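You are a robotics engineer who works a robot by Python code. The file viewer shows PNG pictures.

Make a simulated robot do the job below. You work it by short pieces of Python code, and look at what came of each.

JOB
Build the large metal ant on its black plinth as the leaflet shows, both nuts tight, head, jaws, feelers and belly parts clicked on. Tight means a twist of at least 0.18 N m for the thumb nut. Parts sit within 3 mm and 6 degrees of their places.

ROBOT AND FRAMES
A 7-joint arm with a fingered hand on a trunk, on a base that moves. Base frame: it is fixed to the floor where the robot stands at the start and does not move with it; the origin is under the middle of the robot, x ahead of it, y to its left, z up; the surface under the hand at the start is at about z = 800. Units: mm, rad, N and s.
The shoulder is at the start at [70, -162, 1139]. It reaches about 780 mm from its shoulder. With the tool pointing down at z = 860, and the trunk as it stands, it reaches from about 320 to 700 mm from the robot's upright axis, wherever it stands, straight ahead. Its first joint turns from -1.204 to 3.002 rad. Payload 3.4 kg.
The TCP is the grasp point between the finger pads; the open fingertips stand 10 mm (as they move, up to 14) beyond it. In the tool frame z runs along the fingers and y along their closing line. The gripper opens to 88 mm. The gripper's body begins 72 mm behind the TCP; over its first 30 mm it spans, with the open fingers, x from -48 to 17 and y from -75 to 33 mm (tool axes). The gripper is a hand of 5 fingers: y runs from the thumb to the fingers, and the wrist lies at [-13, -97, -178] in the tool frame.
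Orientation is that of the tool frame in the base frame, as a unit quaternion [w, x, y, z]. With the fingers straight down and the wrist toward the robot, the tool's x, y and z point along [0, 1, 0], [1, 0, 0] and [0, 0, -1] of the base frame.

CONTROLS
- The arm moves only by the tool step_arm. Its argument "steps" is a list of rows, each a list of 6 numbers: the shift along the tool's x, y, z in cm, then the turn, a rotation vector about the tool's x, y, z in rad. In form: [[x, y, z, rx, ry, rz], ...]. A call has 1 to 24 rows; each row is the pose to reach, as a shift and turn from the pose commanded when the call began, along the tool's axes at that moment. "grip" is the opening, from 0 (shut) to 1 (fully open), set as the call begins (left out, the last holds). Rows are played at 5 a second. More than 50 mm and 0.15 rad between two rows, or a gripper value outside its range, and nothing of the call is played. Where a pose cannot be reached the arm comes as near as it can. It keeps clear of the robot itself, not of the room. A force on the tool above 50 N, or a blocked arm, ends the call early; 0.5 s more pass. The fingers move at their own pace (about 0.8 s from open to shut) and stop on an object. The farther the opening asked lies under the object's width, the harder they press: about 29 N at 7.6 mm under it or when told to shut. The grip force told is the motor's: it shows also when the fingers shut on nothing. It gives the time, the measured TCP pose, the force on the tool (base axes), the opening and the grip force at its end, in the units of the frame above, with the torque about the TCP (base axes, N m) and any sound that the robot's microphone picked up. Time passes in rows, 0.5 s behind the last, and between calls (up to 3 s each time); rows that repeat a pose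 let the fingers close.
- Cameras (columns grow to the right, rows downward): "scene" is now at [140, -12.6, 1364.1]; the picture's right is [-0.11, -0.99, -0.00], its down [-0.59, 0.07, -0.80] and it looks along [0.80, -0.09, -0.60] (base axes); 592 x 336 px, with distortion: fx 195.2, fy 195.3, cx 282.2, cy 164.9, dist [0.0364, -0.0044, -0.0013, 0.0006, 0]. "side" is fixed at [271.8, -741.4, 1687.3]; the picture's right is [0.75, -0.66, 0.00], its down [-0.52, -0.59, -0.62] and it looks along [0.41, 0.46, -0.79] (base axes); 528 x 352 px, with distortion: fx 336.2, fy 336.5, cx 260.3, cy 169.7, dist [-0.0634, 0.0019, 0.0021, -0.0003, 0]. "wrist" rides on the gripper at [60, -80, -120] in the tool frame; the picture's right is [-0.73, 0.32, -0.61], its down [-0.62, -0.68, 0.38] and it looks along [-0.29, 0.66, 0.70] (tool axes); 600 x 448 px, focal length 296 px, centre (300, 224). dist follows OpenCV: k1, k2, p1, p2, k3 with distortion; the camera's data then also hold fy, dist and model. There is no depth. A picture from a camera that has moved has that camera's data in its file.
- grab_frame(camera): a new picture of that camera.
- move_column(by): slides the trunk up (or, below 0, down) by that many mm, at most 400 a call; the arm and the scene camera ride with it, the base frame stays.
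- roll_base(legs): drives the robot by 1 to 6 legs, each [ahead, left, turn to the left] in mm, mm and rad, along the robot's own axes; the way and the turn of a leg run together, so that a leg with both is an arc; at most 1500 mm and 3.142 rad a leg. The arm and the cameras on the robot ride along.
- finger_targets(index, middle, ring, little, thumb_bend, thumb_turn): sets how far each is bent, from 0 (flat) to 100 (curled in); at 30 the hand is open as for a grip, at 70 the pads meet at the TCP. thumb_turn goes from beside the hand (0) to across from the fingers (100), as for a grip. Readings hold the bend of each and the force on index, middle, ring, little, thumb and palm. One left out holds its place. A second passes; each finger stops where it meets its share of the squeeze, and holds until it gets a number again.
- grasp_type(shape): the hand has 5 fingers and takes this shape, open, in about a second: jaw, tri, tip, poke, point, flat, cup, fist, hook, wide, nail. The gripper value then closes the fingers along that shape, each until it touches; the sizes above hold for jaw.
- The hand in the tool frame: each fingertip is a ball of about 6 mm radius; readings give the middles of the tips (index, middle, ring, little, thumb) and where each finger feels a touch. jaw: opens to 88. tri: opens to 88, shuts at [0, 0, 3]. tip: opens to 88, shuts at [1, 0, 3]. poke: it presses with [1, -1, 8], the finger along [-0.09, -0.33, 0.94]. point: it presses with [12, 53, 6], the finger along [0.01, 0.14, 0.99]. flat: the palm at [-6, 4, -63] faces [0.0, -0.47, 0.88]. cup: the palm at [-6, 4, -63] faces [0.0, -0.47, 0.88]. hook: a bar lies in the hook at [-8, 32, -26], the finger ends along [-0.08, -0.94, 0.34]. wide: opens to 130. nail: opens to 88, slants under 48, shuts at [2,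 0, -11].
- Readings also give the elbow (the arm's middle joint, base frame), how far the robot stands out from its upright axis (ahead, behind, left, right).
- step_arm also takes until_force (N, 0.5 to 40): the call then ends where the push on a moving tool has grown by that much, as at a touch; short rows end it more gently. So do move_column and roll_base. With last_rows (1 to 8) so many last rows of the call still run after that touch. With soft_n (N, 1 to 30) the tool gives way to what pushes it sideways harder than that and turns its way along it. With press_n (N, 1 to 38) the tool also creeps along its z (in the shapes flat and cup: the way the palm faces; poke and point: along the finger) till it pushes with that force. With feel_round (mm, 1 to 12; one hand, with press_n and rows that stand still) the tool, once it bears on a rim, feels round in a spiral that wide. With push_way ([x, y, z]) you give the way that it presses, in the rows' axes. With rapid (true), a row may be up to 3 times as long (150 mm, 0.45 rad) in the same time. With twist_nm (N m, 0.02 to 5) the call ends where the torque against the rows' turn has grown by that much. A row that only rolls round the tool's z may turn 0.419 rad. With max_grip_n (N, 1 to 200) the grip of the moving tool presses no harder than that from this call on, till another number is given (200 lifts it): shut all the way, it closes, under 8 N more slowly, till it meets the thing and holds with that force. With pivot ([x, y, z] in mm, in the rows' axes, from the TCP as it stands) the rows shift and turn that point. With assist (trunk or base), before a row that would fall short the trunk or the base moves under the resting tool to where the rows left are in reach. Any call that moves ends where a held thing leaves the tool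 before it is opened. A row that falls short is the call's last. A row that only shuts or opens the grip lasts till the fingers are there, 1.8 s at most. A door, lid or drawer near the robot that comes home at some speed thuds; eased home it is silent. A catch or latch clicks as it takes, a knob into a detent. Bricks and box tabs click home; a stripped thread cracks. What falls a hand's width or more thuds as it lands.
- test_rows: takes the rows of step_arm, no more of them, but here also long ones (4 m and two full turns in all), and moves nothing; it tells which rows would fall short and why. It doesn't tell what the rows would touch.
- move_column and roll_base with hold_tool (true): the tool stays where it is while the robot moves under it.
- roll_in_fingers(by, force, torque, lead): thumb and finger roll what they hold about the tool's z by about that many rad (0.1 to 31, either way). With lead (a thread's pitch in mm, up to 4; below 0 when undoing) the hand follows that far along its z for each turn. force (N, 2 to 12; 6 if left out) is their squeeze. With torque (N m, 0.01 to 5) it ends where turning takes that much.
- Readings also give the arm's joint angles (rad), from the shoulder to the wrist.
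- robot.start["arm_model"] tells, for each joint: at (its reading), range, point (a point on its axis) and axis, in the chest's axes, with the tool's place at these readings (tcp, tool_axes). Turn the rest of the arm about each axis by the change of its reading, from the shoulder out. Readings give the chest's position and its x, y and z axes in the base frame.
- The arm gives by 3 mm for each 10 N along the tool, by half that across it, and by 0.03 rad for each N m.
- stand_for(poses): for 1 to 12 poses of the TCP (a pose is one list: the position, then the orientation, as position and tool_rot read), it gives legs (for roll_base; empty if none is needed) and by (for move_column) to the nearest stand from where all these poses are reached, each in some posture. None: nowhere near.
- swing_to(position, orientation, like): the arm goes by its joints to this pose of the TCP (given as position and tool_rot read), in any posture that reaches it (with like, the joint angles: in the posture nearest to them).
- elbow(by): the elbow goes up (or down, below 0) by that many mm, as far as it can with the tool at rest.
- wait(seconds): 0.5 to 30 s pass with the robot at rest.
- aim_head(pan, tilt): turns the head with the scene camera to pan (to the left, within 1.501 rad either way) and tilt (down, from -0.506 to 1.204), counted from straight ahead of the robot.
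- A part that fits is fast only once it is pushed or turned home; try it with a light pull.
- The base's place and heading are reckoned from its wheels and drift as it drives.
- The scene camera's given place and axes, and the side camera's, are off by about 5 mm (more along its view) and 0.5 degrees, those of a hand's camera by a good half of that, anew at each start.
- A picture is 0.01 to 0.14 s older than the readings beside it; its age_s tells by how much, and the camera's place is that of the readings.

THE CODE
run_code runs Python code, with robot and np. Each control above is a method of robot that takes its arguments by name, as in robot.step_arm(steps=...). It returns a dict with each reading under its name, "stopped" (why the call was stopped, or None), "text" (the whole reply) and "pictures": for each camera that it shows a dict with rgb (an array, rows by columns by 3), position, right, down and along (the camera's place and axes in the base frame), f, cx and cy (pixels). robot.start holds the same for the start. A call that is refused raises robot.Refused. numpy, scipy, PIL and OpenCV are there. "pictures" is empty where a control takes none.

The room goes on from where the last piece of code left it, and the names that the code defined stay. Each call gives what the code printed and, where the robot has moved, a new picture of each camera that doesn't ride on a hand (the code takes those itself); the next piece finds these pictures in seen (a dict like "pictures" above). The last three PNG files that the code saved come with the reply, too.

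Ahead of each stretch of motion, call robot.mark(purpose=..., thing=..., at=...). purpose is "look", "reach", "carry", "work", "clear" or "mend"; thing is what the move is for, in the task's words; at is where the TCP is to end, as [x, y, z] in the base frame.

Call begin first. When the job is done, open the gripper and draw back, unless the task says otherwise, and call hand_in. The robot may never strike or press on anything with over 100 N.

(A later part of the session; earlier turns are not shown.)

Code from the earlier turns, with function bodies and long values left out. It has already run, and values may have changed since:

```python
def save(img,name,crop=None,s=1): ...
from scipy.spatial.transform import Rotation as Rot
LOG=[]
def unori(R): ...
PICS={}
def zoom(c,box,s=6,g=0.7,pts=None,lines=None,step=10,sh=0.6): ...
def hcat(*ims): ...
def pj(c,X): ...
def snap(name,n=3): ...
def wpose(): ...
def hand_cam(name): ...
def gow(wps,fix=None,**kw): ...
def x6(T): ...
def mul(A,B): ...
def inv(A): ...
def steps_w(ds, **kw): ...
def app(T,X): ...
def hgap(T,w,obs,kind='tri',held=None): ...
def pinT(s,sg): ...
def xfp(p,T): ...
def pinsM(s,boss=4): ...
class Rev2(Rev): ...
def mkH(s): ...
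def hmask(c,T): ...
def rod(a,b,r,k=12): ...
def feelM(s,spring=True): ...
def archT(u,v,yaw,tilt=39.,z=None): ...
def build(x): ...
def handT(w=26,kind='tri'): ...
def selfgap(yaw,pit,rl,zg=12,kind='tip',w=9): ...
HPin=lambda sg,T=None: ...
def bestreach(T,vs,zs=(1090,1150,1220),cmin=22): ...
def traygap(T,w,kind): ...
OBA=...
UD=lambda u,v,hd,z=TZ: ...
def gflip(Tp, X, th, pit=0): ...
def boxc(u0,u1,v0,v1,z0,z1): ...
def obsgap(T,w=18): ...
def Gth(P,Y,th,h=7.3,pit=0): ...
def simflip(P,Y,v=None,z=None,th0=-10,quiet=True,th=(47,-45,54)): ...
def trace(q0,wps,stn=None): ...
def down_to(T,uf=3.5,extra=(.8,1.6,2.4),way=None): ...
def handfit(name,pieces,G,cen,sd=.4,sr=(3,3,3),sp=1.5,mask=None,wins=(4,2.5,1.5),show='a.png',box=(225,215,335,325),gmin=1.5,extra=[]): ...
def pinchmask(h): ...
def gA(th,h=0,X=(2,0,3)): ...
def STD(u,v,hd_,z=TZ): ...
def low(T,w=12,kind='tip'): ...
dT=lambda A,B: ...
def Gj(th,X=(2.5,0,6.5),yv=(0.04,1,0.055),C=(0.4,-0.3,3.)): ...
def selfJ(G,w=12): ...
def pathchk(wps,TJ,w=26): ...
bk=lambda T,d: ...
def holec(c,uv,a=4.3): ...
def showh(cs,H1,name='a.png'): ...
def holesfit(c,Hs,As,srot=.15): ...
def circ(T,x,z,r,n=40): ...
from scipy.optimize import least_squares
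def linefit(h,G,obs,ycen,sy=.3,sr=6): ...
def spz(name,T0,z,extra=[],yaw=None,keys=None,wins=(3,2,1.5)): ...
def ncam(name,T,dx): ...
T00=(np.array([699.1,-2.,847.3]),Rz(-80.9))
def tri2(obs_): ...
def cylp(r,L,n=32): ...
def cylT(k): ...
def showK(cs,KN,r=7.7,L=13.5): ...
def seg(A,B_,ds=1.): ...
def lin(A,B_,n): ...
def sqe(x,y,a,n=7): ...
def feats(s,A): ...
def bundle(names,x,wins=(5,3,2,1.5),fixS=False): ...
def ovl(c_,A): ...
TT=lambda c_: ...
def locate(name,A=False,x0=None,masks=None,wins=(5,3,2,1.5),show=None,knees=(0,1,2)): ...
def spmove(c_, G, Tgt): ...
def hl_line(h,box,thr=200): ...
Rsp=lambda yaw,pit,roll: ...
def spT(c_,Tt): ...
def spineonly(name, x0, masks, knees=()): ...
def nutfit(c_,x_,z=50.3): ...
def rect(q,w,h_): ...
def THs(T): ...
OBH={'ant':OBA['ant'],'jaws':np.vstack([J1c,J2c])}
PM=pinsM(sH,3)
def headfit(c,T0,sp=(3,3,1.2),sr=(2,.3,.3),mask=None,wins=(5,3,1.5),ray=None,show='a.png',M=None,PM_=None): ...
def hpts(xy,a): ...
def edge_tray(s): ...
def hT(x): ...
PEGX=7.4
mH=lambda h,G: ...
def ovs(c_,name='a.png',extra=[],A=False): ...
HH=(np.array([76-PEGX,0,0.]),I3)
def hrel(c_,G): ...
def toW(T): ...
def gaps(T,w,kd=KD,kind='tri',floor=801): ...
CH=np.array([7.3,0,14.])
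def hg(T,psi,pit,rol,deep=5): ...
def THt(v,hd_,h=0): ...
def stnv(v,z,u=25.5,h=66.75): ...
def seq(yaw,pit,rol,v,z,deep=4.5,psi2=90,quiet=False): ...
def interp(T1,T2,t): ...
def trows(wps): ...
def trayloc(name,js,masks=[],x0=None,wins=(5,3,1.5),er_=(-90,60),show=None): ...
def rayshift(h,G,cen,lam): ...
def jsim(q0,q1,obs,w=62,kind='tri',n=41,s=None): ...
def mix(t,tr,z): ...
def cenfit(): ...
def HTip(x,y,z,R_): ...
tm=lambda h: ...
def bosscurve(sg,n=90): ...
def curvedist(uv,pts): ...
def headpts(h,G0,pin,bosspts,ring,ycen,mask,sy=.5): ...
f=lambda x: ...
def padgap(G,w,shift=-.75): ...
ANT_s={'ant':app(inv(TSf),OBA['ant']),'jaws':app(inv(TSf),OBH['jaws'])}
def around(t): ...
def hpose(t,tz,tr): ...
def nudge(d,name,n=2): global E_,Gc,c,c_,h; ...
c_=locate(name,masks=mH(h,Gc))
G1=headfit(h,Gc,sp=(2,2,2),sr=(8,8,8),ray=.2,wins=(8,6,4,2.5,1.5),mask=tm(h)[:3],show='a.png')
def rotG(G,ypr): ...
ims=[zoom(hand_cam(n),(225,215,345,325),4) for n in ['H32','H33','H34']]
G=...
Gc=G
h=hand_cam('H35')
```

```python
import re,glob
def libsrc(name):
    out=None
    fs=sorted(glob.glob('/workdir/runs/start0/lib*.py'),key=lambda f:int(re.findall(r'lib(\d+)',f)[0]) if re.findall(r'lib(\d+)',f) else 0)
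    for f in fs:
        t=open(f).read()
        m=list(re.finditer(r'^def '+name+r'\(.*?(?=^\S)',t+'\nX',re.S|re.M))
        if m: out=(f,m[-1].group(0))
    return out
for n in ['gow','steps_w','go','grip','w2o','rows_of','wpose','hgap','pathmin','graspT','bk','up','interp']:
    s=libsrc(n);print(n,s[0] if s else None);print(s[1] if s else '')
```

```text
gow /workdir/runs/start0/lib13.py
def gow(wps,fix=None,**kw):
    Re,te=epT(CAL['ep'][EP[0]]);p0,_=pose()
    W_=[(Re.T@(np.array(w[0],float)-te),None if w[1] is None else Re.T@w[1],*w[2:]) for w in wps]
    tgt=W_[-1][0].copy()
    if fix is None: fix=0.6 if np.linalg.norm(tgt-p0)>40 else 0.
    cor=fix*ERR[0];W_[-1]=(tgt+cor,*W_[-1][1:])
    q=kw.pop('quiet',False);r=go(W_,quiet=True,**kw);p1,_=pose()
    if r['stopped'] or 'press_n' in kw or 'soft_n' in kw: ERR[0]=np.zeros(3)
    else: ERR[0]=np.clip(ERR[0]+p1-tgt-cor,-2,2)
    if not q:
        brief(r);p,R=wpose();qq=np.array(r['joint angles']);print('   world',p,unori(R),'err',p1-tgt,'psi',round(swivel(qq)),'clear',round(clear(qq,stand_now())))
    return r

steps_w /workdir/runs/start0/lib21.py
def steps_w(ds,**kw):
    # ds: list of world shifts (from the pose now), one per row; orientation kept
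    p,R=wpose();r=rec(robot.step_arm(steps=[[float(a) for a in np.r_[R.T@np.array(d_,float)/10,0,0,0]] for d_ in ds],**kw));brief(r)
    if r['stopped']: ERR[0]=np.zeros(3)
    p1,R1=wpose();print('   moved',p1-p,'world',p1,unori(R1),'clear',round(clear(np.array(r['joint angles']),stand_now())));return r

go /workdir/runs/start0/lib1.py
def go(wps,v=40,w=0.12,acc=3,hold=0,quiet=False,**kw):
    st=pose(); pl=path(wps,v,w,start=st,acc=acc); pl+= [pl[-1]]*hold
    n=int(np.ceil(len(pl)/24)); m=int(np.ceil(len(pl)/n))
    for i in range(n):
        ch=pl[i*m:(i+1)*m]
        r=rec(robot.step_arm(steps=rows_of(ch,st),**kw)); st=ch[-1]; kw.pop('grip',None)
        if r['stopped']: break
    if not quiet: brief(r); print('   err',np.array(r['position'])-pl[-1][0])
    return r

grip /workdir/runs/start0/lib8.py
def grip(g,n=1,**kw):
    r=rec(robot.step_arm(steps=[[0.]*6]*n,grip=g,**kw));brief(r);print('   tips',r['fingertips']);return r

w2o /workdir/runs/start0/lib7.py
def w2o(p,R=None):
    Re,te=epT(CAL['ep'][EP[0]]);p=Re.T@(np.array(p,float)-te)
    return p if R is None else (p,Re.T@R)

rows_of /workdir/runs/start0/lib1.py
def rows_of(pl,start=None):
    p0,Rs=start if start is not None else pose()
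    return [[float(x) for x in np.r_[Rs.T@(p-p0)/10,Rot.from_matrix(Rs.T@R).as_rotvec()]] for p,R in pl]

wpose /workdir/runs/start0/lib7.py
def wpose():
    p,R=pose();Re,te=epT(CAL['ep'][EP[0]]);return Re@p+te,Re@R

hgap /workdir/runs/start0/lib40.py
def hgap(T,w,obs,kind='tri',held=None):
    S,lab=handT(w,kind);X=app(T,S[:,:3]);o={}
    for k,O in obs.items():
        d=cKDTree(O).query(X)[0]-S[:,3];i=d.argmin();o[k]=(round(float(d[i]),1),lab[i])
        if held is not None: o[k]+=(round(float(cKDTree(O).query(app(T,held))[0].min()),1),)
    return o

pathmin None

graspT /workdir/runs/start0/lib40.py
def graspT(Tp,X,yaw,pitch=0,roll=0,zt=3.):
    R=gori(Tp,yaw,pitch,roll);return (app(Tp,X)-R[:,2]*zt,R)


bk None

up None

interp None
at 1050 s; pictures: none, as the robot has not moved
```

```python
Tw=spmove(c_,Gc,HTip(-0.05,-0.25,-0.3,np.eye(3)))
print(Tw[0]-wpose()[0],unori(Tw[1]))
r=gow([Tw],v=6,w=0.04,fix=0,hold=2)
c=snap('H36',10);h=hand_cam('H36');Gc=headfit(h,Gc,sp=(2,2,2),sr=(3,3,3),ray=.2,wins=(4,2.5,1.5),mask=tm(h)[:3],show='a.png');print(x6(Gc),app(Gc,CH).round(2))
c_=locate('H36',masks=mH(h,Gc));E_=hrel(c_,Gc)
```

```text
[-0.16 -0.29  1.11] [  8.77 -14.58  29.19]
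t 1051.3 F [0.4, -0.2, -0.4] T [-0.01, -0.02, -0.03] w 33.5 ff 4.6 [2.2, 1.3, 0.0, 0.0, 3.4, 0.0] q [-0.867, 2.203, -0.564, 1.234, -2.208, -0.585, -0.766]
   > mean force: [0.62, -0.09, -0.19]
   > touch: [[7.5, 20.2, 3.0], [-5.8, 18.0, 2.2], -, -, [-0.2, -19.8, 2.8]]
   world [711.19 -78.29 869.3 ] [  9.11 -14.51  29.09] err [-0.13  2.28 -0.31] psi 2 clear 69
headfit [ 0.5   0.19  0.11  0.17 -2.89  0.54] sd [0.11 0.14 0.17 0.29 0.31 0.35] n 79 279 med 0.36
[   2.42    3.79   16.67 -179.71   32.15 -164.81] [3.44 0.12 1.35]
locate H36 [ 1.03  0.48 -0.15  0.06  0.06 -0.13] sd [0.06 0.06 0.11] n [38, 63, 65, 56] med 0.17
head in place frame [-0.55  0.7   7.95  0.41 -2.97  0.58] peg tip [-0.05  0.86 -1.66]
at 1051 s; pictures: scene, side, a.png
```

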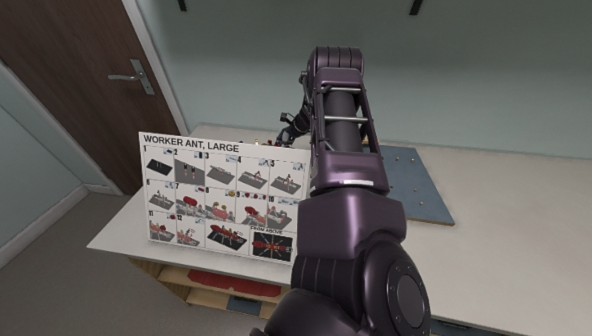

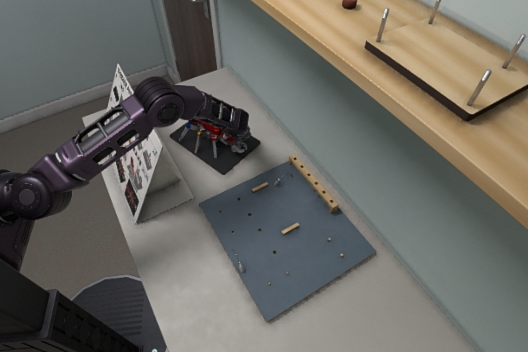

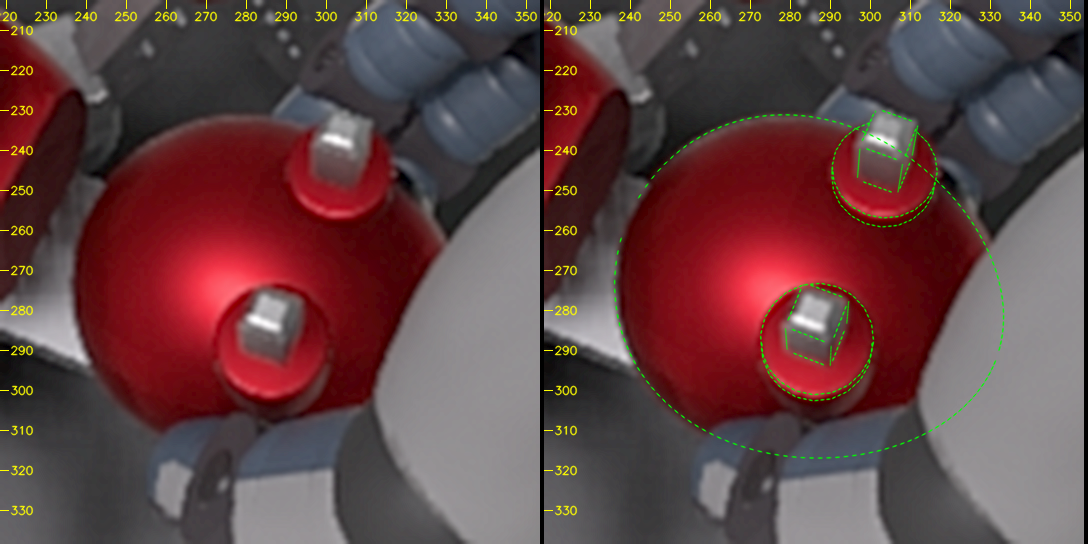

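```python
for e in LOG[-14:]:
    d=e if isinstance(e,dict) else e[-1]
    print(d.get('time_s'),d.get('fingertips')[0],d.get('fingertips')[1],d.get('fingertips')[4],d.get('gripper_width'),d.get('touch'))
print([k for k in PICS if k.startswith('H')][-12:])
print('cam in spine',c_['position'],'ray',(app(mul(TT(c_),Gc),CH)-c_['position'])/np.linalg.norm(app(mul(TT(c_),Gc),CH)-c_['position']))
```

```text
1034.5 [7.3, 16.8, 3.4] [-8.3, 9.6, 1.4] [-0.4, -15.8, 2.0] 22.8 [[8.6, 20.9, -9.2], None, None, None, [1.7, -16.1, -6.8]]
1035.2 [7.3, 16.8, 3.4] [-8.3, 9.6, 1.4] [-0.4, -15.8, 2.0] 22.8 [[8.3, 21.5, -8.2], None, None, None, [1.8, -16.3, -6.4]]
1035.9 [7.3, 16.8, 3.4] [-8.3, 9.6, 1.4] [-0.4, -15.8, 2.0] 22.8 [[8.2, 21.2, -9.1], None, None, None, [0.7, -16.1, -6.3]]
1037.5 [8.0, 24.2, 3.2] [-7.1, 23.7, 3.8] [-0.4, -25.0, 2.3] 35.7 None
1040.4 [7.6, 29.4, 3.2] [-8.3, 29.5, 2.9] [0.2, -31.1, 2.2] 47.1 None
1042.4 [7.8, 24.8, 4.4] [-8.6, 23.3, 2.9] [-0.4, -25.1, 2.1] 36.6 [[8.0, 20.0, 2.3], [-7.0, 19.1, 3.1], None, None, [-0.1, -20.6, 3.3]]
1045.1 [6.5, 25.0, 2.4] [-6.8, 22.3, 2.5] [-0.4, -25.1, 2.1] 36.7 [[7.4, 20.0, 2.8], [-7.1, 18.5, 3.4], None, None, [-0.2, -20.8, 2.8]]
1045.9 [6.5, 25.0, 2.4] [-8.0, 23.1, 2.9] [0.4, -25.7, 3.9] 36.9 [[7.8, 20.4, 2.8], [-6.6, 18.5, 3.1], None, None, [0.3, -21.5, 2.0]]
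1046.3 [6.5, 25.0, 2.4] [-8.0, 23.1, 2.9] [0.4, -25.7, 3.9] 35.8 [[7.8, 20.7, 3.1], [-6.6, 18.3, 3.7], None, None, [0.0, -21.0, 2.9]]
1047.6 [7.4, 23.9, 3.1] [-6.8, 21.5, 3.0] [0.1, -24.2, 3.3] 34.2 [[8.2, 19.8, 2.4], [-6.8, 18.3, 2.8], None, None, [-0.2, -20.3, 3.9]]
1048.3 [6.7, 22.8, 3.0] [-6.8, 21.5, 3.0] [-0.5, -24.1, 2.2] 33.9 [[8.0, 20.6, 2.6], [-6.3, 17.9, 1.7], None, None, [-0.2, -20.7, 2.9]]
1049.2 [6.7, 22.8, 3.0] [-7.0, 20.9, 2.7] [-0.5, -24.1, 2.2] 33.7 [[7.9, 19.8, 3.4], [-6.1, 18.6, 2.2], None, None, [0.4, -20.9, 2.8]]
1050.0 [6.7, 22.8, 3.0] [-7.0, 20.9, 2.7] [-0.5, -24.1, 2.2] 33.6 [[8.4, 19.5, 3.7], [-6.1, 17.7, 1.9], None, None, [0.0, -20.6, 2.2]]
1051.3 [6.7, 22.8, 3.0] [-7.0, 20.9, 2.7] [-0.5, -24.1, 2.2] 33.5 [[7.5, 20.2, 3.0], [-5.8, 18.0, 2.2], None, None, [-0.2, -19.8, 2.8]]
['H25', 'H26', 'H27', 'H28', 'H29', 'H30', 'H31', 'H32', 'H33', 'H34', 'H35', 'H36']
cam in spine [ 85.23 -44.97 172.21] ray [-0.07  0.29 -0.95]
at 1051 s; pictures: none, as the robot has not moved
```

```python
import io,contextlib
def quiet(f,*a,**k):
    with contextlib.redirect_stdout(io.StringIO()): return f(*a,**k)
res={}
for n,ypr in [('H30',(0,5,0)),('H31',(0,5,0)),('H32',(0,6,0)),('H33',(0,4,0)),('H34',(0,1,0)),('H35',(0,2,0)),('H36',(0,0,0))]:
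    hh=hand_cam(n);G=quiet(headfit,hh,rotG(Gc,ypr),sp=(3,3,3),sr=(8,8,8),ray=None,wins=(5,3,2,1.5,1.5),mask=tm(hh)[:3],show=None)
    cc=quiet(locate,n,masks=mH(hh,G));E=mul(inv(HH),mul(TT(cc),G));res[n]=(G,cc)
    print(n,'centre tool',app(G,CH).round(2),'tool in spine',x6(TT(cc)).round(2),'head',x6(E)[3:].round(2),'tip',(app(E,(PEGX,0,-10))-[PEGX,0,0]).round(2))
```

```text
H30 centre tool [ 1.71 -0.02  1.71] tool in spine [  76.76    2.13   26.18  176.55  -25.41 -168.65] head [ 7.68 -3.49  4.03] tip [-0.21  3.79  1.51]
H31 centre tool [ 1.65 -0.02  1.82] tool in spine [  77.69    1.23   26.23  176.52  -25.45 -168.64] head [ 7.56 -3.68  4.44] tip [0.8  3.05 1.46]
H32 centre tool [ 2.08 -1.11  0.71] tool in spine [  79.09    1.07   23.6   176.5   -25.45 -168.62] head [-0.34  0.12  1.18] tip [0.99 0.47 0.06]
H33 centre tool [ 2.43 -0.82  0.99] tool in spine [  78.32    0.28   23.13  176.52  -25.42 -168.63] head [ 0.89 -1.76  2.15] tip [ 0.55  0.35 -0.52]
H34 centre tool [ 2.58 -0.21  1.43] tool in spine [  77.66    0.09   22.63  174.33  -27.49 -165.51] head [ 1.51 -2.93  1.03] tip [ 0.03  0.28 -1.32]
H35 centre tool [ 2.95 -0.03  1.31] tool in spine [  78.77   -0.09   22.23  174.35  -27.51 -165.52] head [ 1.7  -0.81  1.68] tip [-0.03  0.59 -1.51]
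H36 centre tool [ 3.54 -0.17  0.86] tool in spine [  78.28    0.35   21.85  171.97  -28.14 -163.56] head [ 0.45 -3.63  0.72] tip [ 0.39  0.76 -1.1 ]
at 1051 s; pictures: none, as the robot has not moved
```

```python
nudge((0.9,-0.5,-2.0),'H37',3)
print(x6(TT(c_)))
```

```text
t 1052.0 F [0.1, -0.1, 2.1] T [0.02, -0.02, 0.0] w 33.5 ff 4.1 [2.2, 0.8, 0.1, 0.0, 3.6, 0.1] q [-0.867, 2.197, -0.564, 1.234, -2.208, -0.583, -0.771]
   > mean force: [-0.04, 0.7, 1.35]
   > touch: [[8.0, 19.4, 2.9], [-5.5, 17.9, 0.6], -, -, [1.4, -20.7, 2.7]]
   moved [ 1.31 -0.37 -1.1 ] world [712.5  -78.66 868.2 ] [  9.13 -14.49  29.25] clear 69
headfit [0.83 0.43 0.03 0.57 0.83 1.37] sd [0.11 0.14 0.17 0.26 0.3  0.37] n 79 276 med 0.28
[   3.51    4.44   16.67  179.38   31.5  -163.92] [4.27 0.55 1.38]
locate H37 [ 1.48 -1.51 -0.07  0.05 -0.02 -0.11] sd [0.06 0.07 0.11] n [39, 60, 65, 56] med 0.17
head in place frame [-0.51  0.71  7.29  0.99 -2.06  1.93] peg tip [-0.16  1.18 -2.43]
[  79.29   -0.4    20.83  171.97  -28.22 -163.56]
at 1052 s; pictures: scene, side
```

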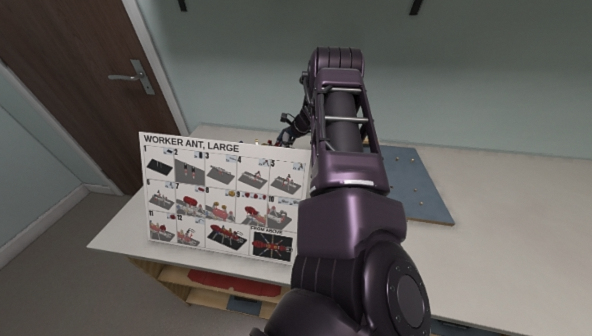

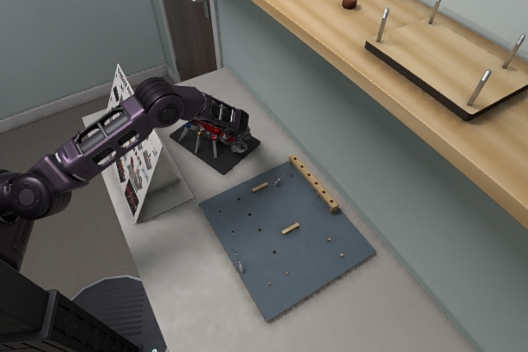

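```python
for n,ypr in [('H36',(0,0,0)),('H37',(0,0,0))]:
  for sh in (0,-2):
    hh=hand_cam(n);G0=rotG(Gc,ypr);d=app(G0,CH)-hh['position'];d/=np.linalg.norm(d);G0=(G0[0]+sh*d,G0[1])
    G=quiet(headfit,hh,G0,sp=(3,3,3),sr=(8,8,8),ray=None,wins=(5,3,2,1.5,1.5),mask=tm(hh)[:3],show='a.png')
    cc=quiet(locate,n,masks=mH(hh,G));E=mul(inv(HH),mul(TT(cc),G));res[n]=(G,cc)
    print(n,'centre tool',app(G,CH).round(2),'tool in spine',x6(TT(cc)).round(2),'head',x6(E)[3:].round(2),'tip',(app(E,(PEGX,0,-10))-[PEGX,0,0]).round(2))
ims=[zoom(hand_cam(n),(200,200,350,345),3) for n in ['H32','H35','H37']]
save(hcat(*ims),'b.png')
print(LOG[-1]['fingertips'] if isinstance(LOG[-1],dict) else LOG[-1][-1]['fingertips'])
```

```text
H36 centre tool [ 3.61 -0.32  0.54] tool in spine [  78.28    0.35   21.85  171.97  -28.14 -163.56] head [ 0.61 -3.85  0.85] tip [ 0.57  0.74 -0.75]
H36 centre tool [ 3.71 -0.59  0.08] tool in spine [  78.28    0.35   21.85  171.97  -28.14 -163.56] head [ 0.57 -4.15  0.89] tip [ 0.83  0.62 -0.25]
H37 centre tool [4.39 0.28 0.96] tool in spine [  79.29   -0.4    20.83  171.97  -28.22 -163.56] head [ 1.02 -2.27  2.  ] tip [ 0.03  1.05 -1.94]
H37 centre tool [4.43 0.19 0.82] tool in spine [  79.29   -0.4    20.83  171.97  -28.22 -163.56] head [ 1.12 -2.36  2.01] tip [ 0.09  1.01 -1.78]
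[[6.7, 22.8, 3.0], [-7.0, 19.7, 3.7], [-20.4, -3.5, -52.7], [-30.8, -4.9, -56.5], [1.0, -23.5, 2.5]]
at 1052 s; pictures: a.png, b.png
```

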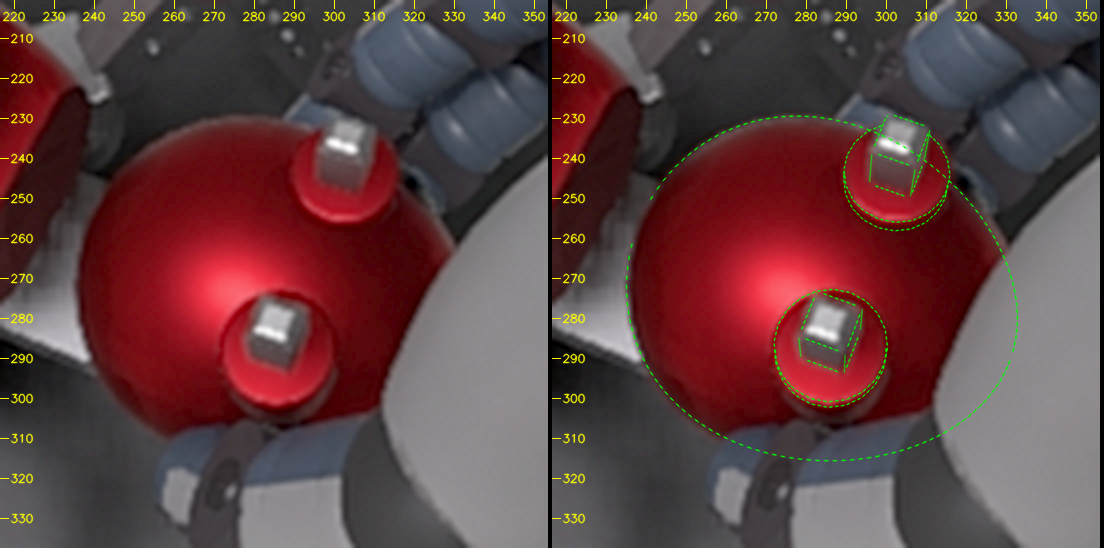

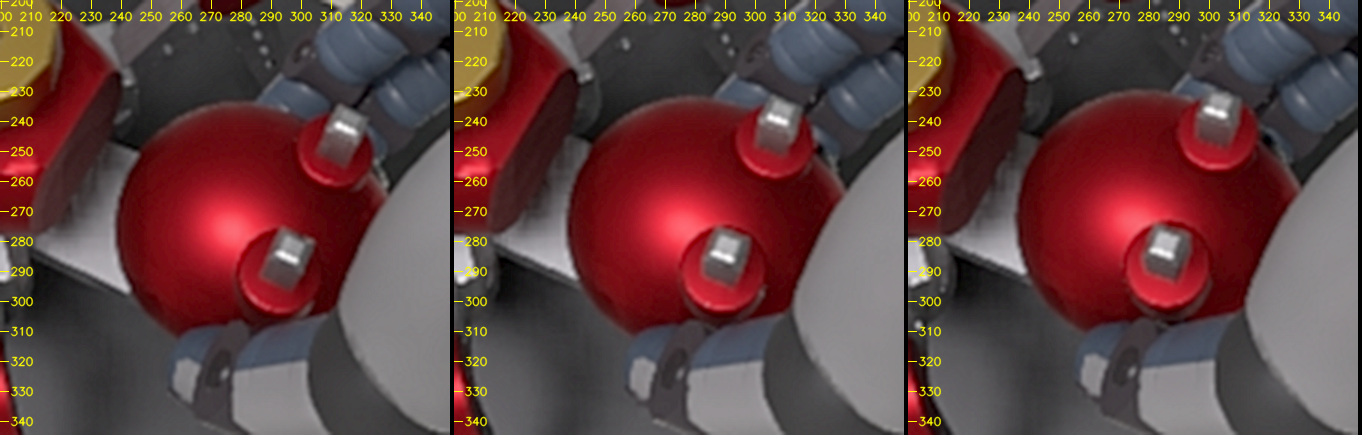

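```python
def rays(G,cc,zs=(0,-0.5,-1,-2)):
    E=mul(inv(HH),mul(TT(cc),G));t=app(E,(PEGX,0,-10))-[PEGX,0,0];d=app(mul(TT(cc),G),CH)-cc['position'];d/=np.linalg.norm(d)
    print('  tip along ray',[(t+d*(z-t[2])/d[2]).round(2) for z in zs])
G0=res['H37'][0];d=app(G0,CH)-h['position'];d/=np.linalg.norm(d);Gc=(G0[0]-1.0*d,G0[1]);hrel(c_,Gc);rays(Gc,c_)
nudge((-0.3,-0.4,2.6),'H38',3)
print(x6(TT(c_)));rays(Gc,c_,(1,0.5,0,-0.5))
```

```text
head in place frame [-0.23  0.21  8.86  1.12 -2.36  2.01] peg tip [ 0.17  0.72 -0.82]
  tip along ray [array([0.23, 0.46, 0.  ]), array([ 0.19,  0.62, -0.5 ]), array([ 0.15,  0.77, -1.  ]), array([ 0.08,  1.08, -2.  ])]
t 1052.7 F [0.1, -0.3, -0.5] T [-0.01, -0.01, -0.01] w 33.3 ff 4.4 [2.2, 1.2, 0.0, 0.1, 3.3, 0.0] q [-0.864, 2.203, -0.569, 1.236, -2.21, -0.585, -0.768]
   > mean force: [-0.04, 0.64, -0.12]
   > touch: [[7.2, 19.5, 3.1], [-6.1, 17.3, 2.2], -, -, [-0.3, -19.5, 2.0]]
   moved [-0.76 -1.62  1.3 ] world [711.74 -80.28 869.5 ] [  9.14 -14.58  29.18] clear 69
headfit [-0.43 -0.14 -0.12  0.48 -1.87  0.7 ] sd [0.11 0.13 0.17 0.27 0.31 0.34] n 75 277 med 0.29
[   3.03    3.6    15.12  179.39   33.74 -163.13] [ 4.35 -0.47 -0.08]
locate H38 [ 0.2  -0.26 -0.24  0.11 -0.01 -0.17] sd [0.06 0.07 0.12] n [40, 62, 62, 56] med 0.20
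head in place frame [ 0.88  0.43  9.71  1.51 -4.3   2.67] peg tip [1.59 1.11 0.3 ]
[  79.49   -0.15   21.96  171.94  -28.16 -163.54]
  tip along ray [array([1.65, 0.9 , 1.  ]), array([1.61, 1.05, 0.5 ]), array([1.57, 1.2 , 0.  ]), array([ 1.54,  1.36, -0.5 ])]
at 1053 s; pictures: scene, side
```

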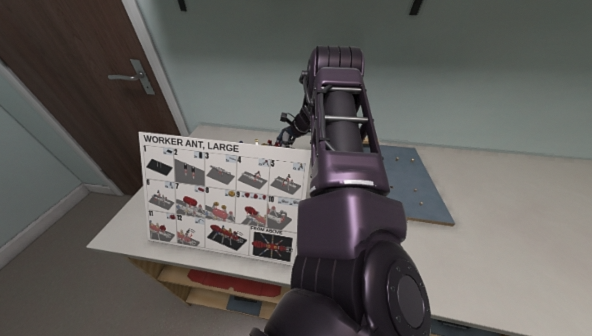

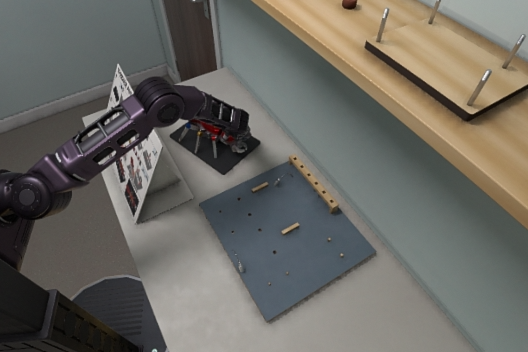

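```python
print(type(OBA),list(OBA) if isinstance(OBA,dict) else OBA.shape, type(ANT_s), type(OBH), list(OBH) if isinstance(OBH,dict) else None)
Tw=spmove(c_,Gc,HTip(0,-0.1,1.0,np.eye(3)));print(Tw[0]-wpose()[0],unori(Tw[1]))
for z in (1,-10):
    Tt=mul(HTip(0,0,z,np.eye(3)),inv(Gc))
    for O in (OBA,OBH):
        try: print(z,hgap(Tt,37,O), hgap(mul(T00,Tt),37,O))
        except Exception as e: print(e)
print(trows([Tw,(Tw[0]-[0,0,11],Tw[1])]))
```

```text
<class 'dict'> ['ant', 'head'] <class 'dict'> <class 'dict'> ['ant', 'jaws']
[-0.26 -0.03  0.54] [  8.74 -17.32  33.59]
1 {'ant': (708.4, 'wrist'), 'head': (727.6, 'wrist')} {'ant': (12.9, 'middle'), 'head': (145.2, 'edge')}
1 {'ant': (708.4, 'wrist'), 'jaws': (790.9, 'wrist')} {'ant': (12.9, 'middle'), 'jaws': (12.7, 'middle')}
-10 {'ant': (717.5, 'wrist'), 'head': (736.6, 'wrist')} {'ant': (2.0, 'ring'), 'head': (138.0, 'edge')}
-10 {'ant': (717.5, 'wrist'), 'jaws': (799.6, 'wrist')} {'ant': (2.0, 'ring'), 'jaws': (2.0, 'ring')}
every row is in reach
fingertips at the last pose, as now bent (base frame): [[727.0, -81.0, 854.0], [723.0, -93.0, 848.0], [717.0, -137.0, 892.0], [716.0, -148.0, 890.0], [682.0, -93.0, 865.0]]
None
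at 1053 s; pictures: scene, side
```

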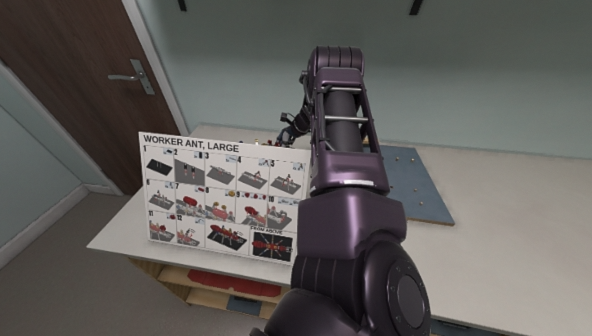

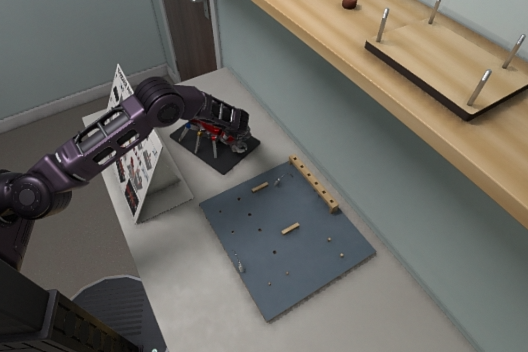

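```python
Tw=spmove(c_,Gc,HTip(0,-0.1,1.3,np.eye(3)))
r=gow([Tw],v=6,w=0.06,fix=0,hold=1)
def look(name,show=None):
    global c,h,Gc,c_,E_
    c=snap(name,10);h=hand_cam(name);Gc=headfit(h,Gc,sp=(2,2,2),sr=(4,4,4),ray=.2,wins=(4,2.5,1.5,1.5),mask=tm(h)[:3],show=show);print(x6(Gc),app(Gc,CH).round(2))
    c_=locate(name,masks=mH(h,Gc));E_=hrel(c_,Gc);print(x6(TT(c_)));rays(Gc,c_,(2,1,0,-1))
look('H39','a.png')
```

```text
t 1053.8 F [-0.7, -0.8, -0.3] T [0.03, 0.0, 0.02] w 33.3 ff 4.3 [2.3, 1.2, 0.1, 0.0, 3.2, 0.0] q [-0.892, 2.18, -0.567, 1.187, -2.208, -0.675, -0.691]
   > touch: [[6.7, 20.3, 3.3], [-6.2, 16.7, 2.3], -, -, [0.4, -20.2, 2.0]]
   world [710.65 -80.61 871.1 ] [  8.46 -17.47  33.53] err [-0.84 -0.27  0.76] psi 1 clear 69
headfit [-0.06  0.04 -0.08  0.02 -0.25  0.37] sd [0.11 0.13 0.17 0.28 0.32 0.36] n 77 262 med 0.29
[   2.92    3.74   15.01  179.46   33.99 -162.72] [ 4.3  -0.43 -0.16]
locate H39 [ 0.17 -0.36  0.08  0.09  0.08 -0.13] sd [0.07 0.07 0.12] n [41, 64, 64, 55] med 0.20
head in place frame [ 0.29 -0.93 12.38 -0.21 -0.22  0.2 ] peg tip [ 0.32 -0.92  2.41]
[  79.62   -1.38   23.88  168.02  -31.89 -159.4 ]
  tip along ray [array([ 0.27, -0.81,  2.  ]), array([ 0.13, -0.56,  1.  ]), array([-0.01, -0.3 ,  0.  ]), array([-0.14, -0.04, -1.  ])]
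at 1054 s; pictures: scene, side, a.png
```

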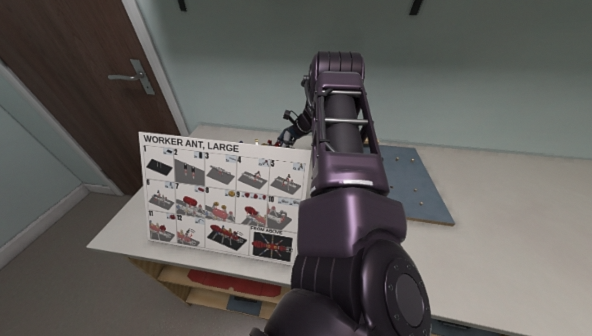

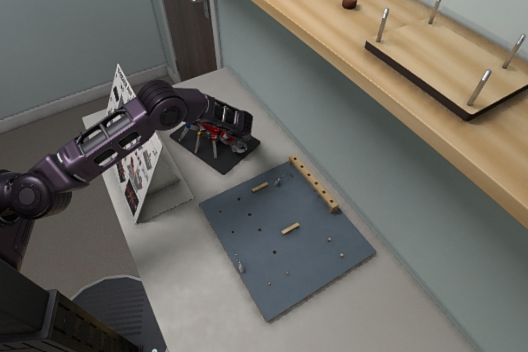

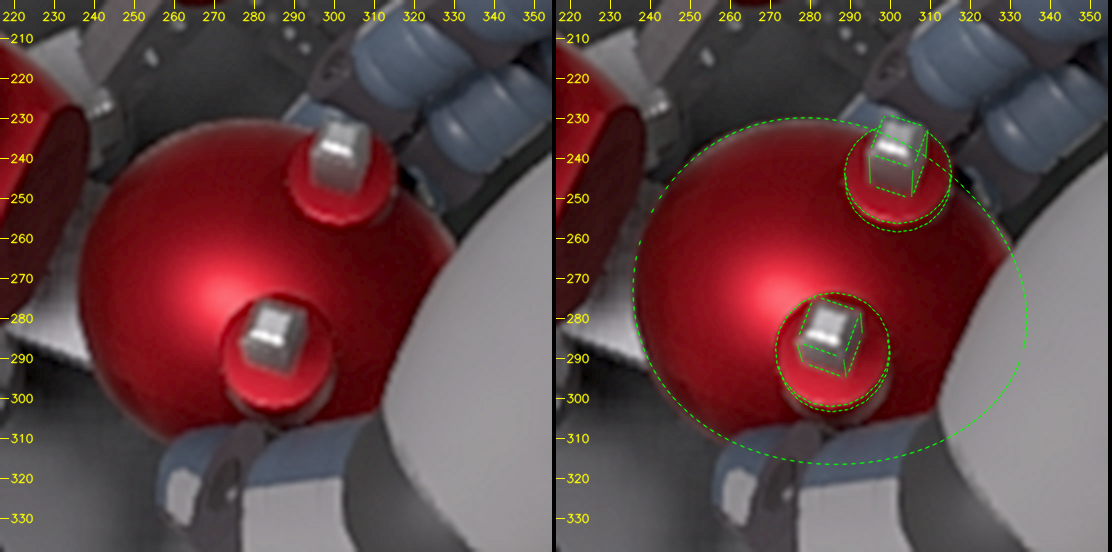

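```python
r=steps_w([T00[1]@np.array((-0.3,1.0,-2.4))]*2)
look('H40')
```

```text
t 1054.4 F [-0.2, 0.3, -0.9] T [-0.02, 0.03, 0.04] w 33.3 ff 4.5 [2.2, 1.3, 0.0, 0.1, 3.3, 0.0] q [-0.908, 2.176, -0.555, 1.175, -2.208, -0.675, -0.688]
   > touch: [[7.2, 20.0, 3.0], [-5.8, 16.8, 1.7], -, -, [0.6, -20.7, 2.3]]
   moved [ 2.85  2.07 -2.6 ] world [713.5  -78.53 868.5 ] [  8.41 -17.32  33.52] clear 67
headfit [ 0.02 -0.04 -0.    0.06 -0.03 -0.04] sd [0.1  0.13 0.17 0.28 0.31 0.36] n 77 267 med 0.29
[   2.92    3.68   15.01  179.39   34.04 -162.79] [ 4.32 -0.47 -0.16]
locate H40 [ 1.14 -1.84  0.82  0.03  0.09 -0.09] sd [0.06 0.07 0.12] n [39, 64, 64, 54] med 0.19
head in place frame [-0.35  0.7  10.54 -0.15 -0.26  0.25] peg tip [-0.3   0.72  0.57]
[  78.99    0.27   22.02  168.07  -31.91 -159.51]
  tip along ray [array([-0.1 ,  0.35,  2.  ]), array([-0.24,  0.61,  1.  ]), array([-0.38,  0.87,  0.  ]), array([-0.52,  1.13, -1.  ])]
at 1054 s; pictures: scene, side
```

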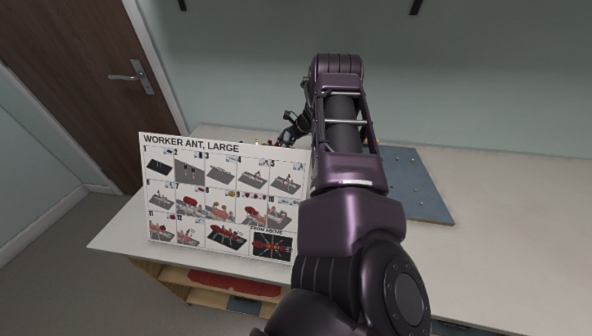

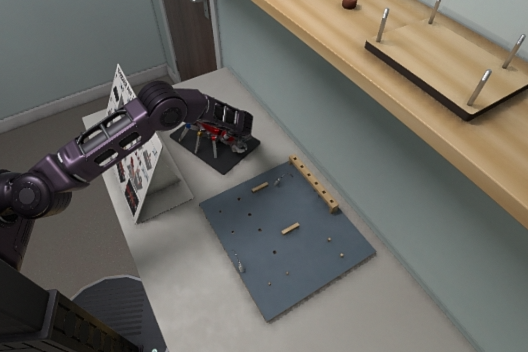

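```python
r=steps_w([T00[1]@np.array((0.2,-0.8,-0.3))]*2)
look('H41')
```

```text
t 1055.2 F [1.4, 0.5, -1.3] T [0.01, -0.03, -0.02] w 32.8 ff 4.7 [1.7, 0.6, 0.0, 0.0, 2.2, 0.0] q [-0.902, 2.175, -0.555, 1.182, -2.206, -0.67, -0.695]
   > touch: [[7.4, 20.2, 2.7], [-5.3, 17.9, 1.4], -, -, [0.9, -20.0, 2.3]]
   moved [-2.17 -1.16 -0.4 ] world [711.33 -79.69 868.1 ] [  8.58 -17.36  33.47] clear 67
headfit [ 0.12 -0.07  0.11  0.21 -2.04  2.19] sd [0.1  0.13 0.17 0.3  0.3  0.34] n 73 256 med 0.28
[   2.6     4.18   14.91  179.89   36.05 -160.31] [ 4.44 -0.54 -0.05]
locate H41 [ 0.28 -0.89  0.06 -0.    0.11 -0.21] sd [0.06 0.07 0.12] n [41, 61, 65, 57] med 0.20
head in place frame [-0.08 -0.27  9.13  0.13 -2.32  2.37] peg tip [ 0.32  0.16 -0.55]
[  78.92   -1.11   20.86  168.11  -31.87 -159.43]
  tip along ray [array([ 0.67, -0.49,  2.  ]), array([ 0.53, -0.24,  1.  ]), array([0.4 , 0.02, 0.  ]), array([ 0.26,  0.28, -1.  ])]
at 1055 s; pictures: scene, side
```

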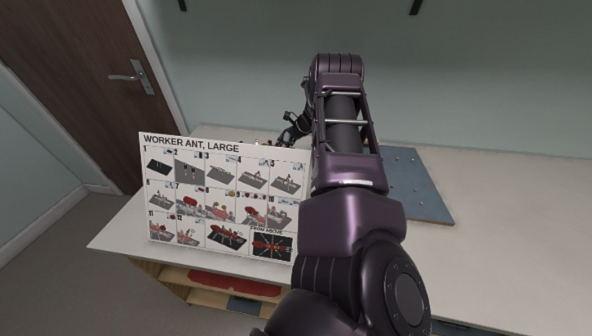

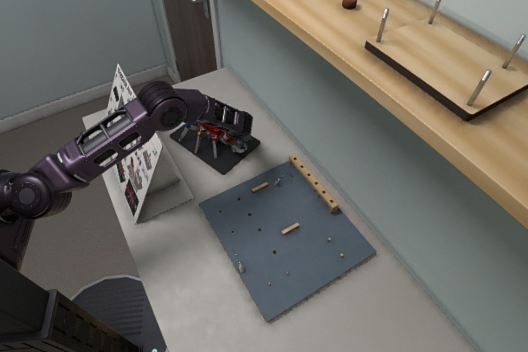

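```python
r=steps_w([T00[1]@np.array((0.7,0.5,-1.0))]*3)
look('H42')
print(c['r']['finger forces'] if 'r' in c and c['r'] else None)
```

```text
t 1056.0 F [0.2, 0.9, 1.2] T [0.03, 0.01, 0.02] w 31.1 ff 4.6 [2.3, 1.3, 0.0, 0.1, 3.7, 0.0] q [-0.913, 2.171, -0.55, 1.169, -2.208, -0.677, -0.689]
   > mean force: [-0.02, 0.5, -0.29]
   > touch: [[6.9, 19.6, 3.1], [-6.5, 16.0, 1.8], -, -, [0.0, -19.3, 3.0]]
   moved [ 1.44 -1.56 -0.2 ] world [712.77 -81.25 867.9 ] [  8.46 -17.47  33.53] clear 66
headfit [-0.32 -0.58  0.24 -1.35  3.53  0.51] sd [0.11 0.13 0.17 0.29 0.31 0.36] n 76 265 med 0.32
[   3.28    3.73   15.2   179.98   32.27 -159.71] [ 4.12 -1.12  0.19]
locate H42 [-0.54 -0.81 -0.13  0.11  0.09 -0.08] sd [0.06 0.07 0.11] n [40, 62, 64, 55] med 0.19
head in place frame [ 0.14  0.62  9.02 -1.08  1.31  2.94] peg tip [-0.08  1.   -1.13]
[  79.88    0.15   20.47  168.09  -31.91 -159.42]
  tip along ray [array([0.35, 0.2 , 2.  ]), array([0.21, 0.46, 1.  ]), array([0.07, 0.71, 0.  ]), array([-0.06,  0.96, -1.  ])]
[2.3, 1.3, 0.0, 0.1, 3.7, 0.0]
at 1056 s; pictures: scene, side
```

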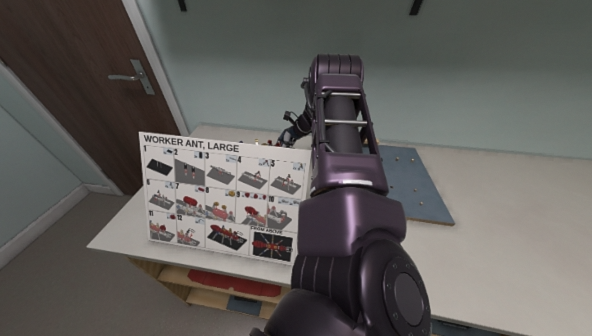

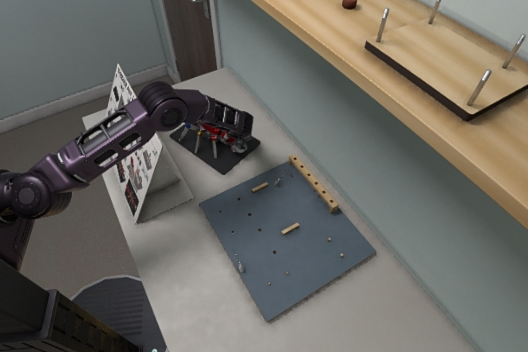

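```python
def freefit(n,G0,shs=(1.5,-1.5),it=6):
    hh=hand_cam(n);out=[]
    for sh in shs:
        d=app(G0,CH)-hh['position'];d/=np.linalg.norm(d);G=(G0[0]+sh*d,G0[1])
        for i in range(it): G=quiet(headfit,hh,G,sp=(9,9,9),sr=(8,8,8),ray=None,wins=(2,1.5),mask=tm(hh)[:3],show=None)
        cc=quiet(locate,n,masks=mH(hh,G));E=mul(inv(HH),mul(TT(cc),G));out.append(G)
        print(n,'centre tool',app(G,CH).round(2),'dist %.2f'%np.linalg.norm(app(G,CH)-hh['position']),'head',x6(E)[3:].round(2),'tip',(app(E,(PEGX,0,-10))-[PEGX,0,0]).round(2))
    return out
import time;t0=time.time()
freefit('H32',res['H32'][0]);freefit('H35',res['H35'][0]);freefit('H37',res['H37'][0]);freefit('H42',Gc);print(time.time()-t0)
```

```text
H32 centre tool [ 2.12 -1.18  0.63] dist 156.28 head [-0.38  0.09  1.37] tip [1.01 0.49 0.17]
H32 centre tool [ 2.14 -1.21  0.54] dist 156.20 head [-0.36  0.04  1.43] tip [1.05 0.51 0.26]
H35 centre tool [2.93 0.05 1.42] dist 157.24 head [ 1.76 -0.71  1.69] tip [-0.11  0.64 -1.64]
H35 centre tool [2.93 0.03 1.4 ] dist 157.21 head [ 1.71 -0.76  1.68] tip [-0.08  0.62 -1.61]
H37 centre tool [4.41 0.26 0.91] dist 156.43 head [ 1.08 -2.29  2.03] tip [ 0.04  1.06 -1.88]
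H37 centre tool [4.4  0.27 0.96] dist 156.48 head [ 1.09 -2.22  2.03] tip [-0.    1.07 -1.94]
H42 centre tool [ 4.12 -1.12  0.22] dist 155.28 head [-0.96  1.49  3.06] tip [-0.18  1.05 -1.15]
H42 centre tool [ 4.12 -1.13  0.18] dist 155.24 head [-0.97  1.45  3.11] tip [-0.14  1.06 -1.11]
24.085379123687744
at 1056 s; pictures: none, as the robot has not moved
```

```python
r=steps_w([T00[1]@np.array((-0.2,0.4,-1.8))]*3)
look('H43')
freefit('H43',Gc,shs=(-1,))
```

```text
t 1056.8 F [0.3, 0.9, -0.8] T [-0.01, 0.0, -0.02] w 31.1 ff 4.4 [2.5, 1.6, 0.0, 0.0, 3.6, 0.0] q [-0.916, 2.169, -0.545, 1.171, -2.208, -0.674, -0.693]
   > mean force: [-0.19, 0.53, -0.42]
   > touch: [[6.9, 19.8, 3.2], [-5.9, 16.9, 2.2], -, -, [0.5, -19.6, 3.9]]
   moved [-0.54  1.69 -2.5 ] world [712.23 -79.57 865.4 ] [  8.46 -17.47  33.53] clear 65
headfit [-0.08  0.02  0.    0.94  0.22  0.87] sd [0.1  0.13 0.17 0.3  0.31 0.36] n 75 248 med 0.25
[   3.28    3.83   15.18  178.85   32.38 -159.45] [ 4.04 -1.1   0.2 ]
locate H43 [ 0.87 -0.77  0.55  0.08  0.09 -0.12] sd [0.06 0.07 0.11] n [40, 62, 65, 58] med 0.18
head in place frame [-0.19  0.49  7.18 -0.17  1.48  3.79] peg tip [-0.45  1.13 -2.99]
[  79.54   -0.07   18.65  168.03  -31.9  -159.38]
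  tip along ray [array([ 0.24, -0.13,  2.  ]), array([0.1 , 0.13, 1.  ]), array([-0.04,  0.38,  0.  ]), array([-0.17,  0.63, -1.  ])]
H43 centre tool [3.58 0.07 2.35] dist 157.75 head [-0.51  2.98  3.5 ] tip [-1.88  1.53 -5.28]
at 1057 s; pictures: scene, side
```

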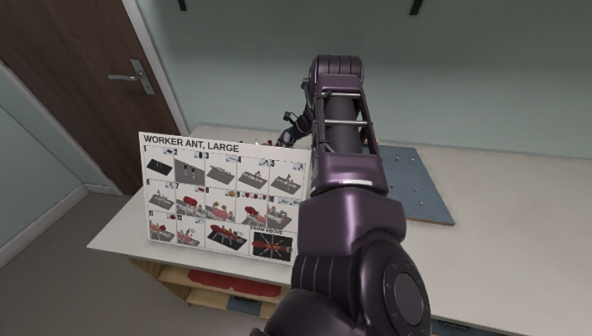

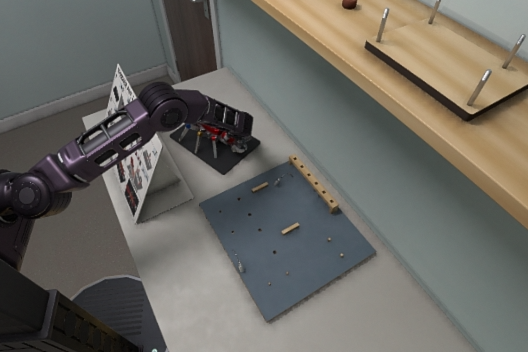

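```python
r=steps_w([T00[1]@np.array(d) for d in [(-0.1,0.3,-1.3),(-0.2,0.6,-2.7),(-0.3,0.9,-4.0),(-0.3,0.9,-4.0),(-0.3,0.9,-4.0)]],until_force=3.5)
look('H44','a.png')
```

```text
t 1058.6 F [0.0, -3.3, 0.4] T [-0.03, 0.03, 0.0] w 25.5 ff 4.8 [2.6, 0.6, 0.1, 0.0, 4.3, 0.0] q [-0.929, 2.162, -0.539, 1.157, -2.21, -0.679, -0.693]
   > mean force: [0.46, -3.59, 3.69]
   > touch: [[6.7, 19.1, 2.3], [-5.1, 12.7, 2.5], -, -, [-1.3, -19.2, 3.9]]
   > stopped in row 5: the force on the tool changed by as much as was asked; the commanded pose now lies on the row's line, as far along as the tool got
   moved [ 0.01 -4.3  -2.4 ] world [712.23 -83.87 863.  ] [  8.42 -17.4   33.44] clear 65
headfit [-0.03  0.33 -0.23  0.8   0.7   0.79] sd [0.23 0.17 0.19 0.55 0.63 0.55] n 34 99 med 0.46
[   3.45    4.21   14.94  177.67   32.   -159.29] [ 4.   -0.77 -0.03]
locate H44 [ 0.57  0.26  0.26 -0.05  0.19  0.01] sd [0.06 0.07 0.11] n [43, 64, 64, 55] med 0.20
head in place frame [3.74 1.26 4.66 0.79 2.14 4.54] peg tip [ 3.35  2.15 -5.58]
[  83.49    0.28   15.96  168.1   -31.91 -159.3 ]
  tip along ray [array([4.39, 0.23, 2.  ]), array([4.26, 0.48, 1.  ]), array([4.12, 0.73, 0.  ]), array([ 3.98,  0.99, -1.  ])]
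at 1059 s; pictures: scene, side, a.png
```

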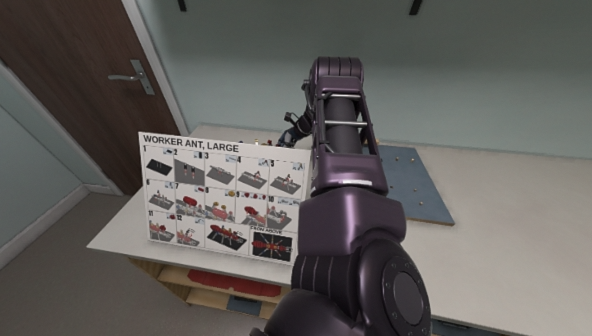

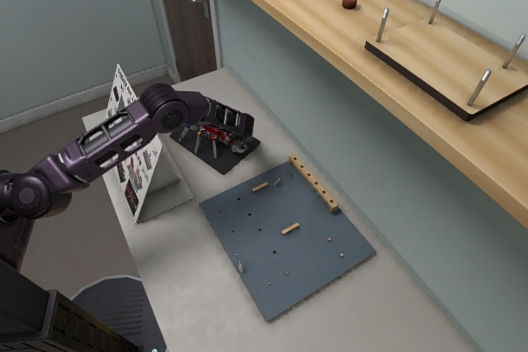

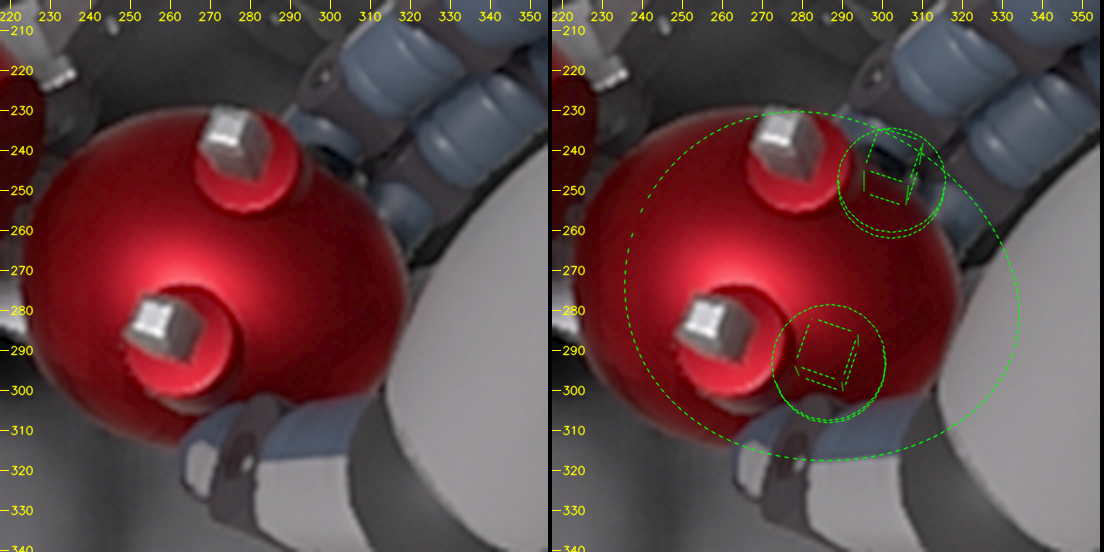

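```python
def pinfit(hh,G0,px,sp=3.):
    # px: pixel centres of far boss top, near boss top, far pin top, near pin top
    Pm=np.array([(12.5,11,33.2),(12.5,-11,33.2),(12.5,11,43.3),(12.5,-11,43.3)])
    C=app(G0,CH)
    def mk(x): R_=G0[1]@Rot.from_euler('ZYX',x[3:],degrees=True).as_matrix();return (C+x[:3]-R_@CH,R_)
    s=least_squares(lambda x:np.r_[(pj(hh,app(mk(x),Pm))-np.array(px)).ravel(),x[:3]/np.array([8,8,sp])/2,x[3:]/40],np.zeros(6))
    print(s.x.round(1),s.fun.round(1));return mk(s.x)
G0=pinfit(h,Gc,[(279.5,243),(262,287),(274.5,234.5),(255,282)])
G=G0
for i in range(4): G=headfit(h,G,sp=(4,4,4),sr=(8,8,8),ray=None,wins=(4,2.5,1.5) if i<2 else (2,1.5),mask=tm(h)[:3],show='a.png')
Gc=G;print(app(Gc,CH));c_=locate('H44',masks=mH(h,Gc));E_=hrel(c_,Gc);rays(Gc,c_,(0,-1,-2,-3,-4))
print(LOG[-1]['fingertips'])
save(zoom(h,(130,150,420,400),3,step=50),'b.png')
```

```text
[  5.4  -1.3   4.8  -0.9 -11.2  -0.6] [ 0.2 -0.3 -0.1  0.3 -0.1  0.   0.  -0.1  0.3 -0.1  0.8 -0.  -0.3 -0. ]
headfit [0.16 0.73 0.74 0.65 0.91 0.99] sd [0.14 0.26 0.41 0.35 0.38 0.29] n 78 284 med 0.28
headfit [-0.02  0.08  0.13 -0.02  0.12  0.04] sd [0.14 0.26 0.42 0.35 0.38 0.29] n 78 286 med 0.29
headfit [-0.    0.    0.01  0.02  0.09  0.04] sd [0.14 0.26 0.41 0.36 0.37 0.29] n 79 292 med 0.31
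headfit [-0.01  0.04  0.07 -0.01  0.05 -0.01] sd [0.14 0.26 0.41 0.35 0.37 0.29] n 79 292 med 0.31
[ 9.56 -1.22  5.71]
locate H44 [ 0.57  0.26  0.26 -0.05  0.19  0.01] sd [0.06 0.07 0.11] n [43, 64, 64, 55] med 0.20
head in place frame [-1.56  0.63  2.03 -0.27 -7.89  4.93] peg tip [-0.26  1.45 -6.82]
  tip along ray [array([ 1.02, -0.22,  0.  ]), array([ 0.83,  0.02, -1.  ]), array([ 0.65,  0.27, -2.  ]), array([ 0.46,  0.51, -3.  ]), array([ 0.27,  0.76, -4.  ])]
Traceback (most recent call last):
  File "code666", line 12, in <module>
    print(LOG[-1]['fingertips'])
          ~~~~~~~^^^^^^^^^^^^^^
TypeError: tuple indices must be integers or slices, not str
at 1059 s; pictures: a.png
```

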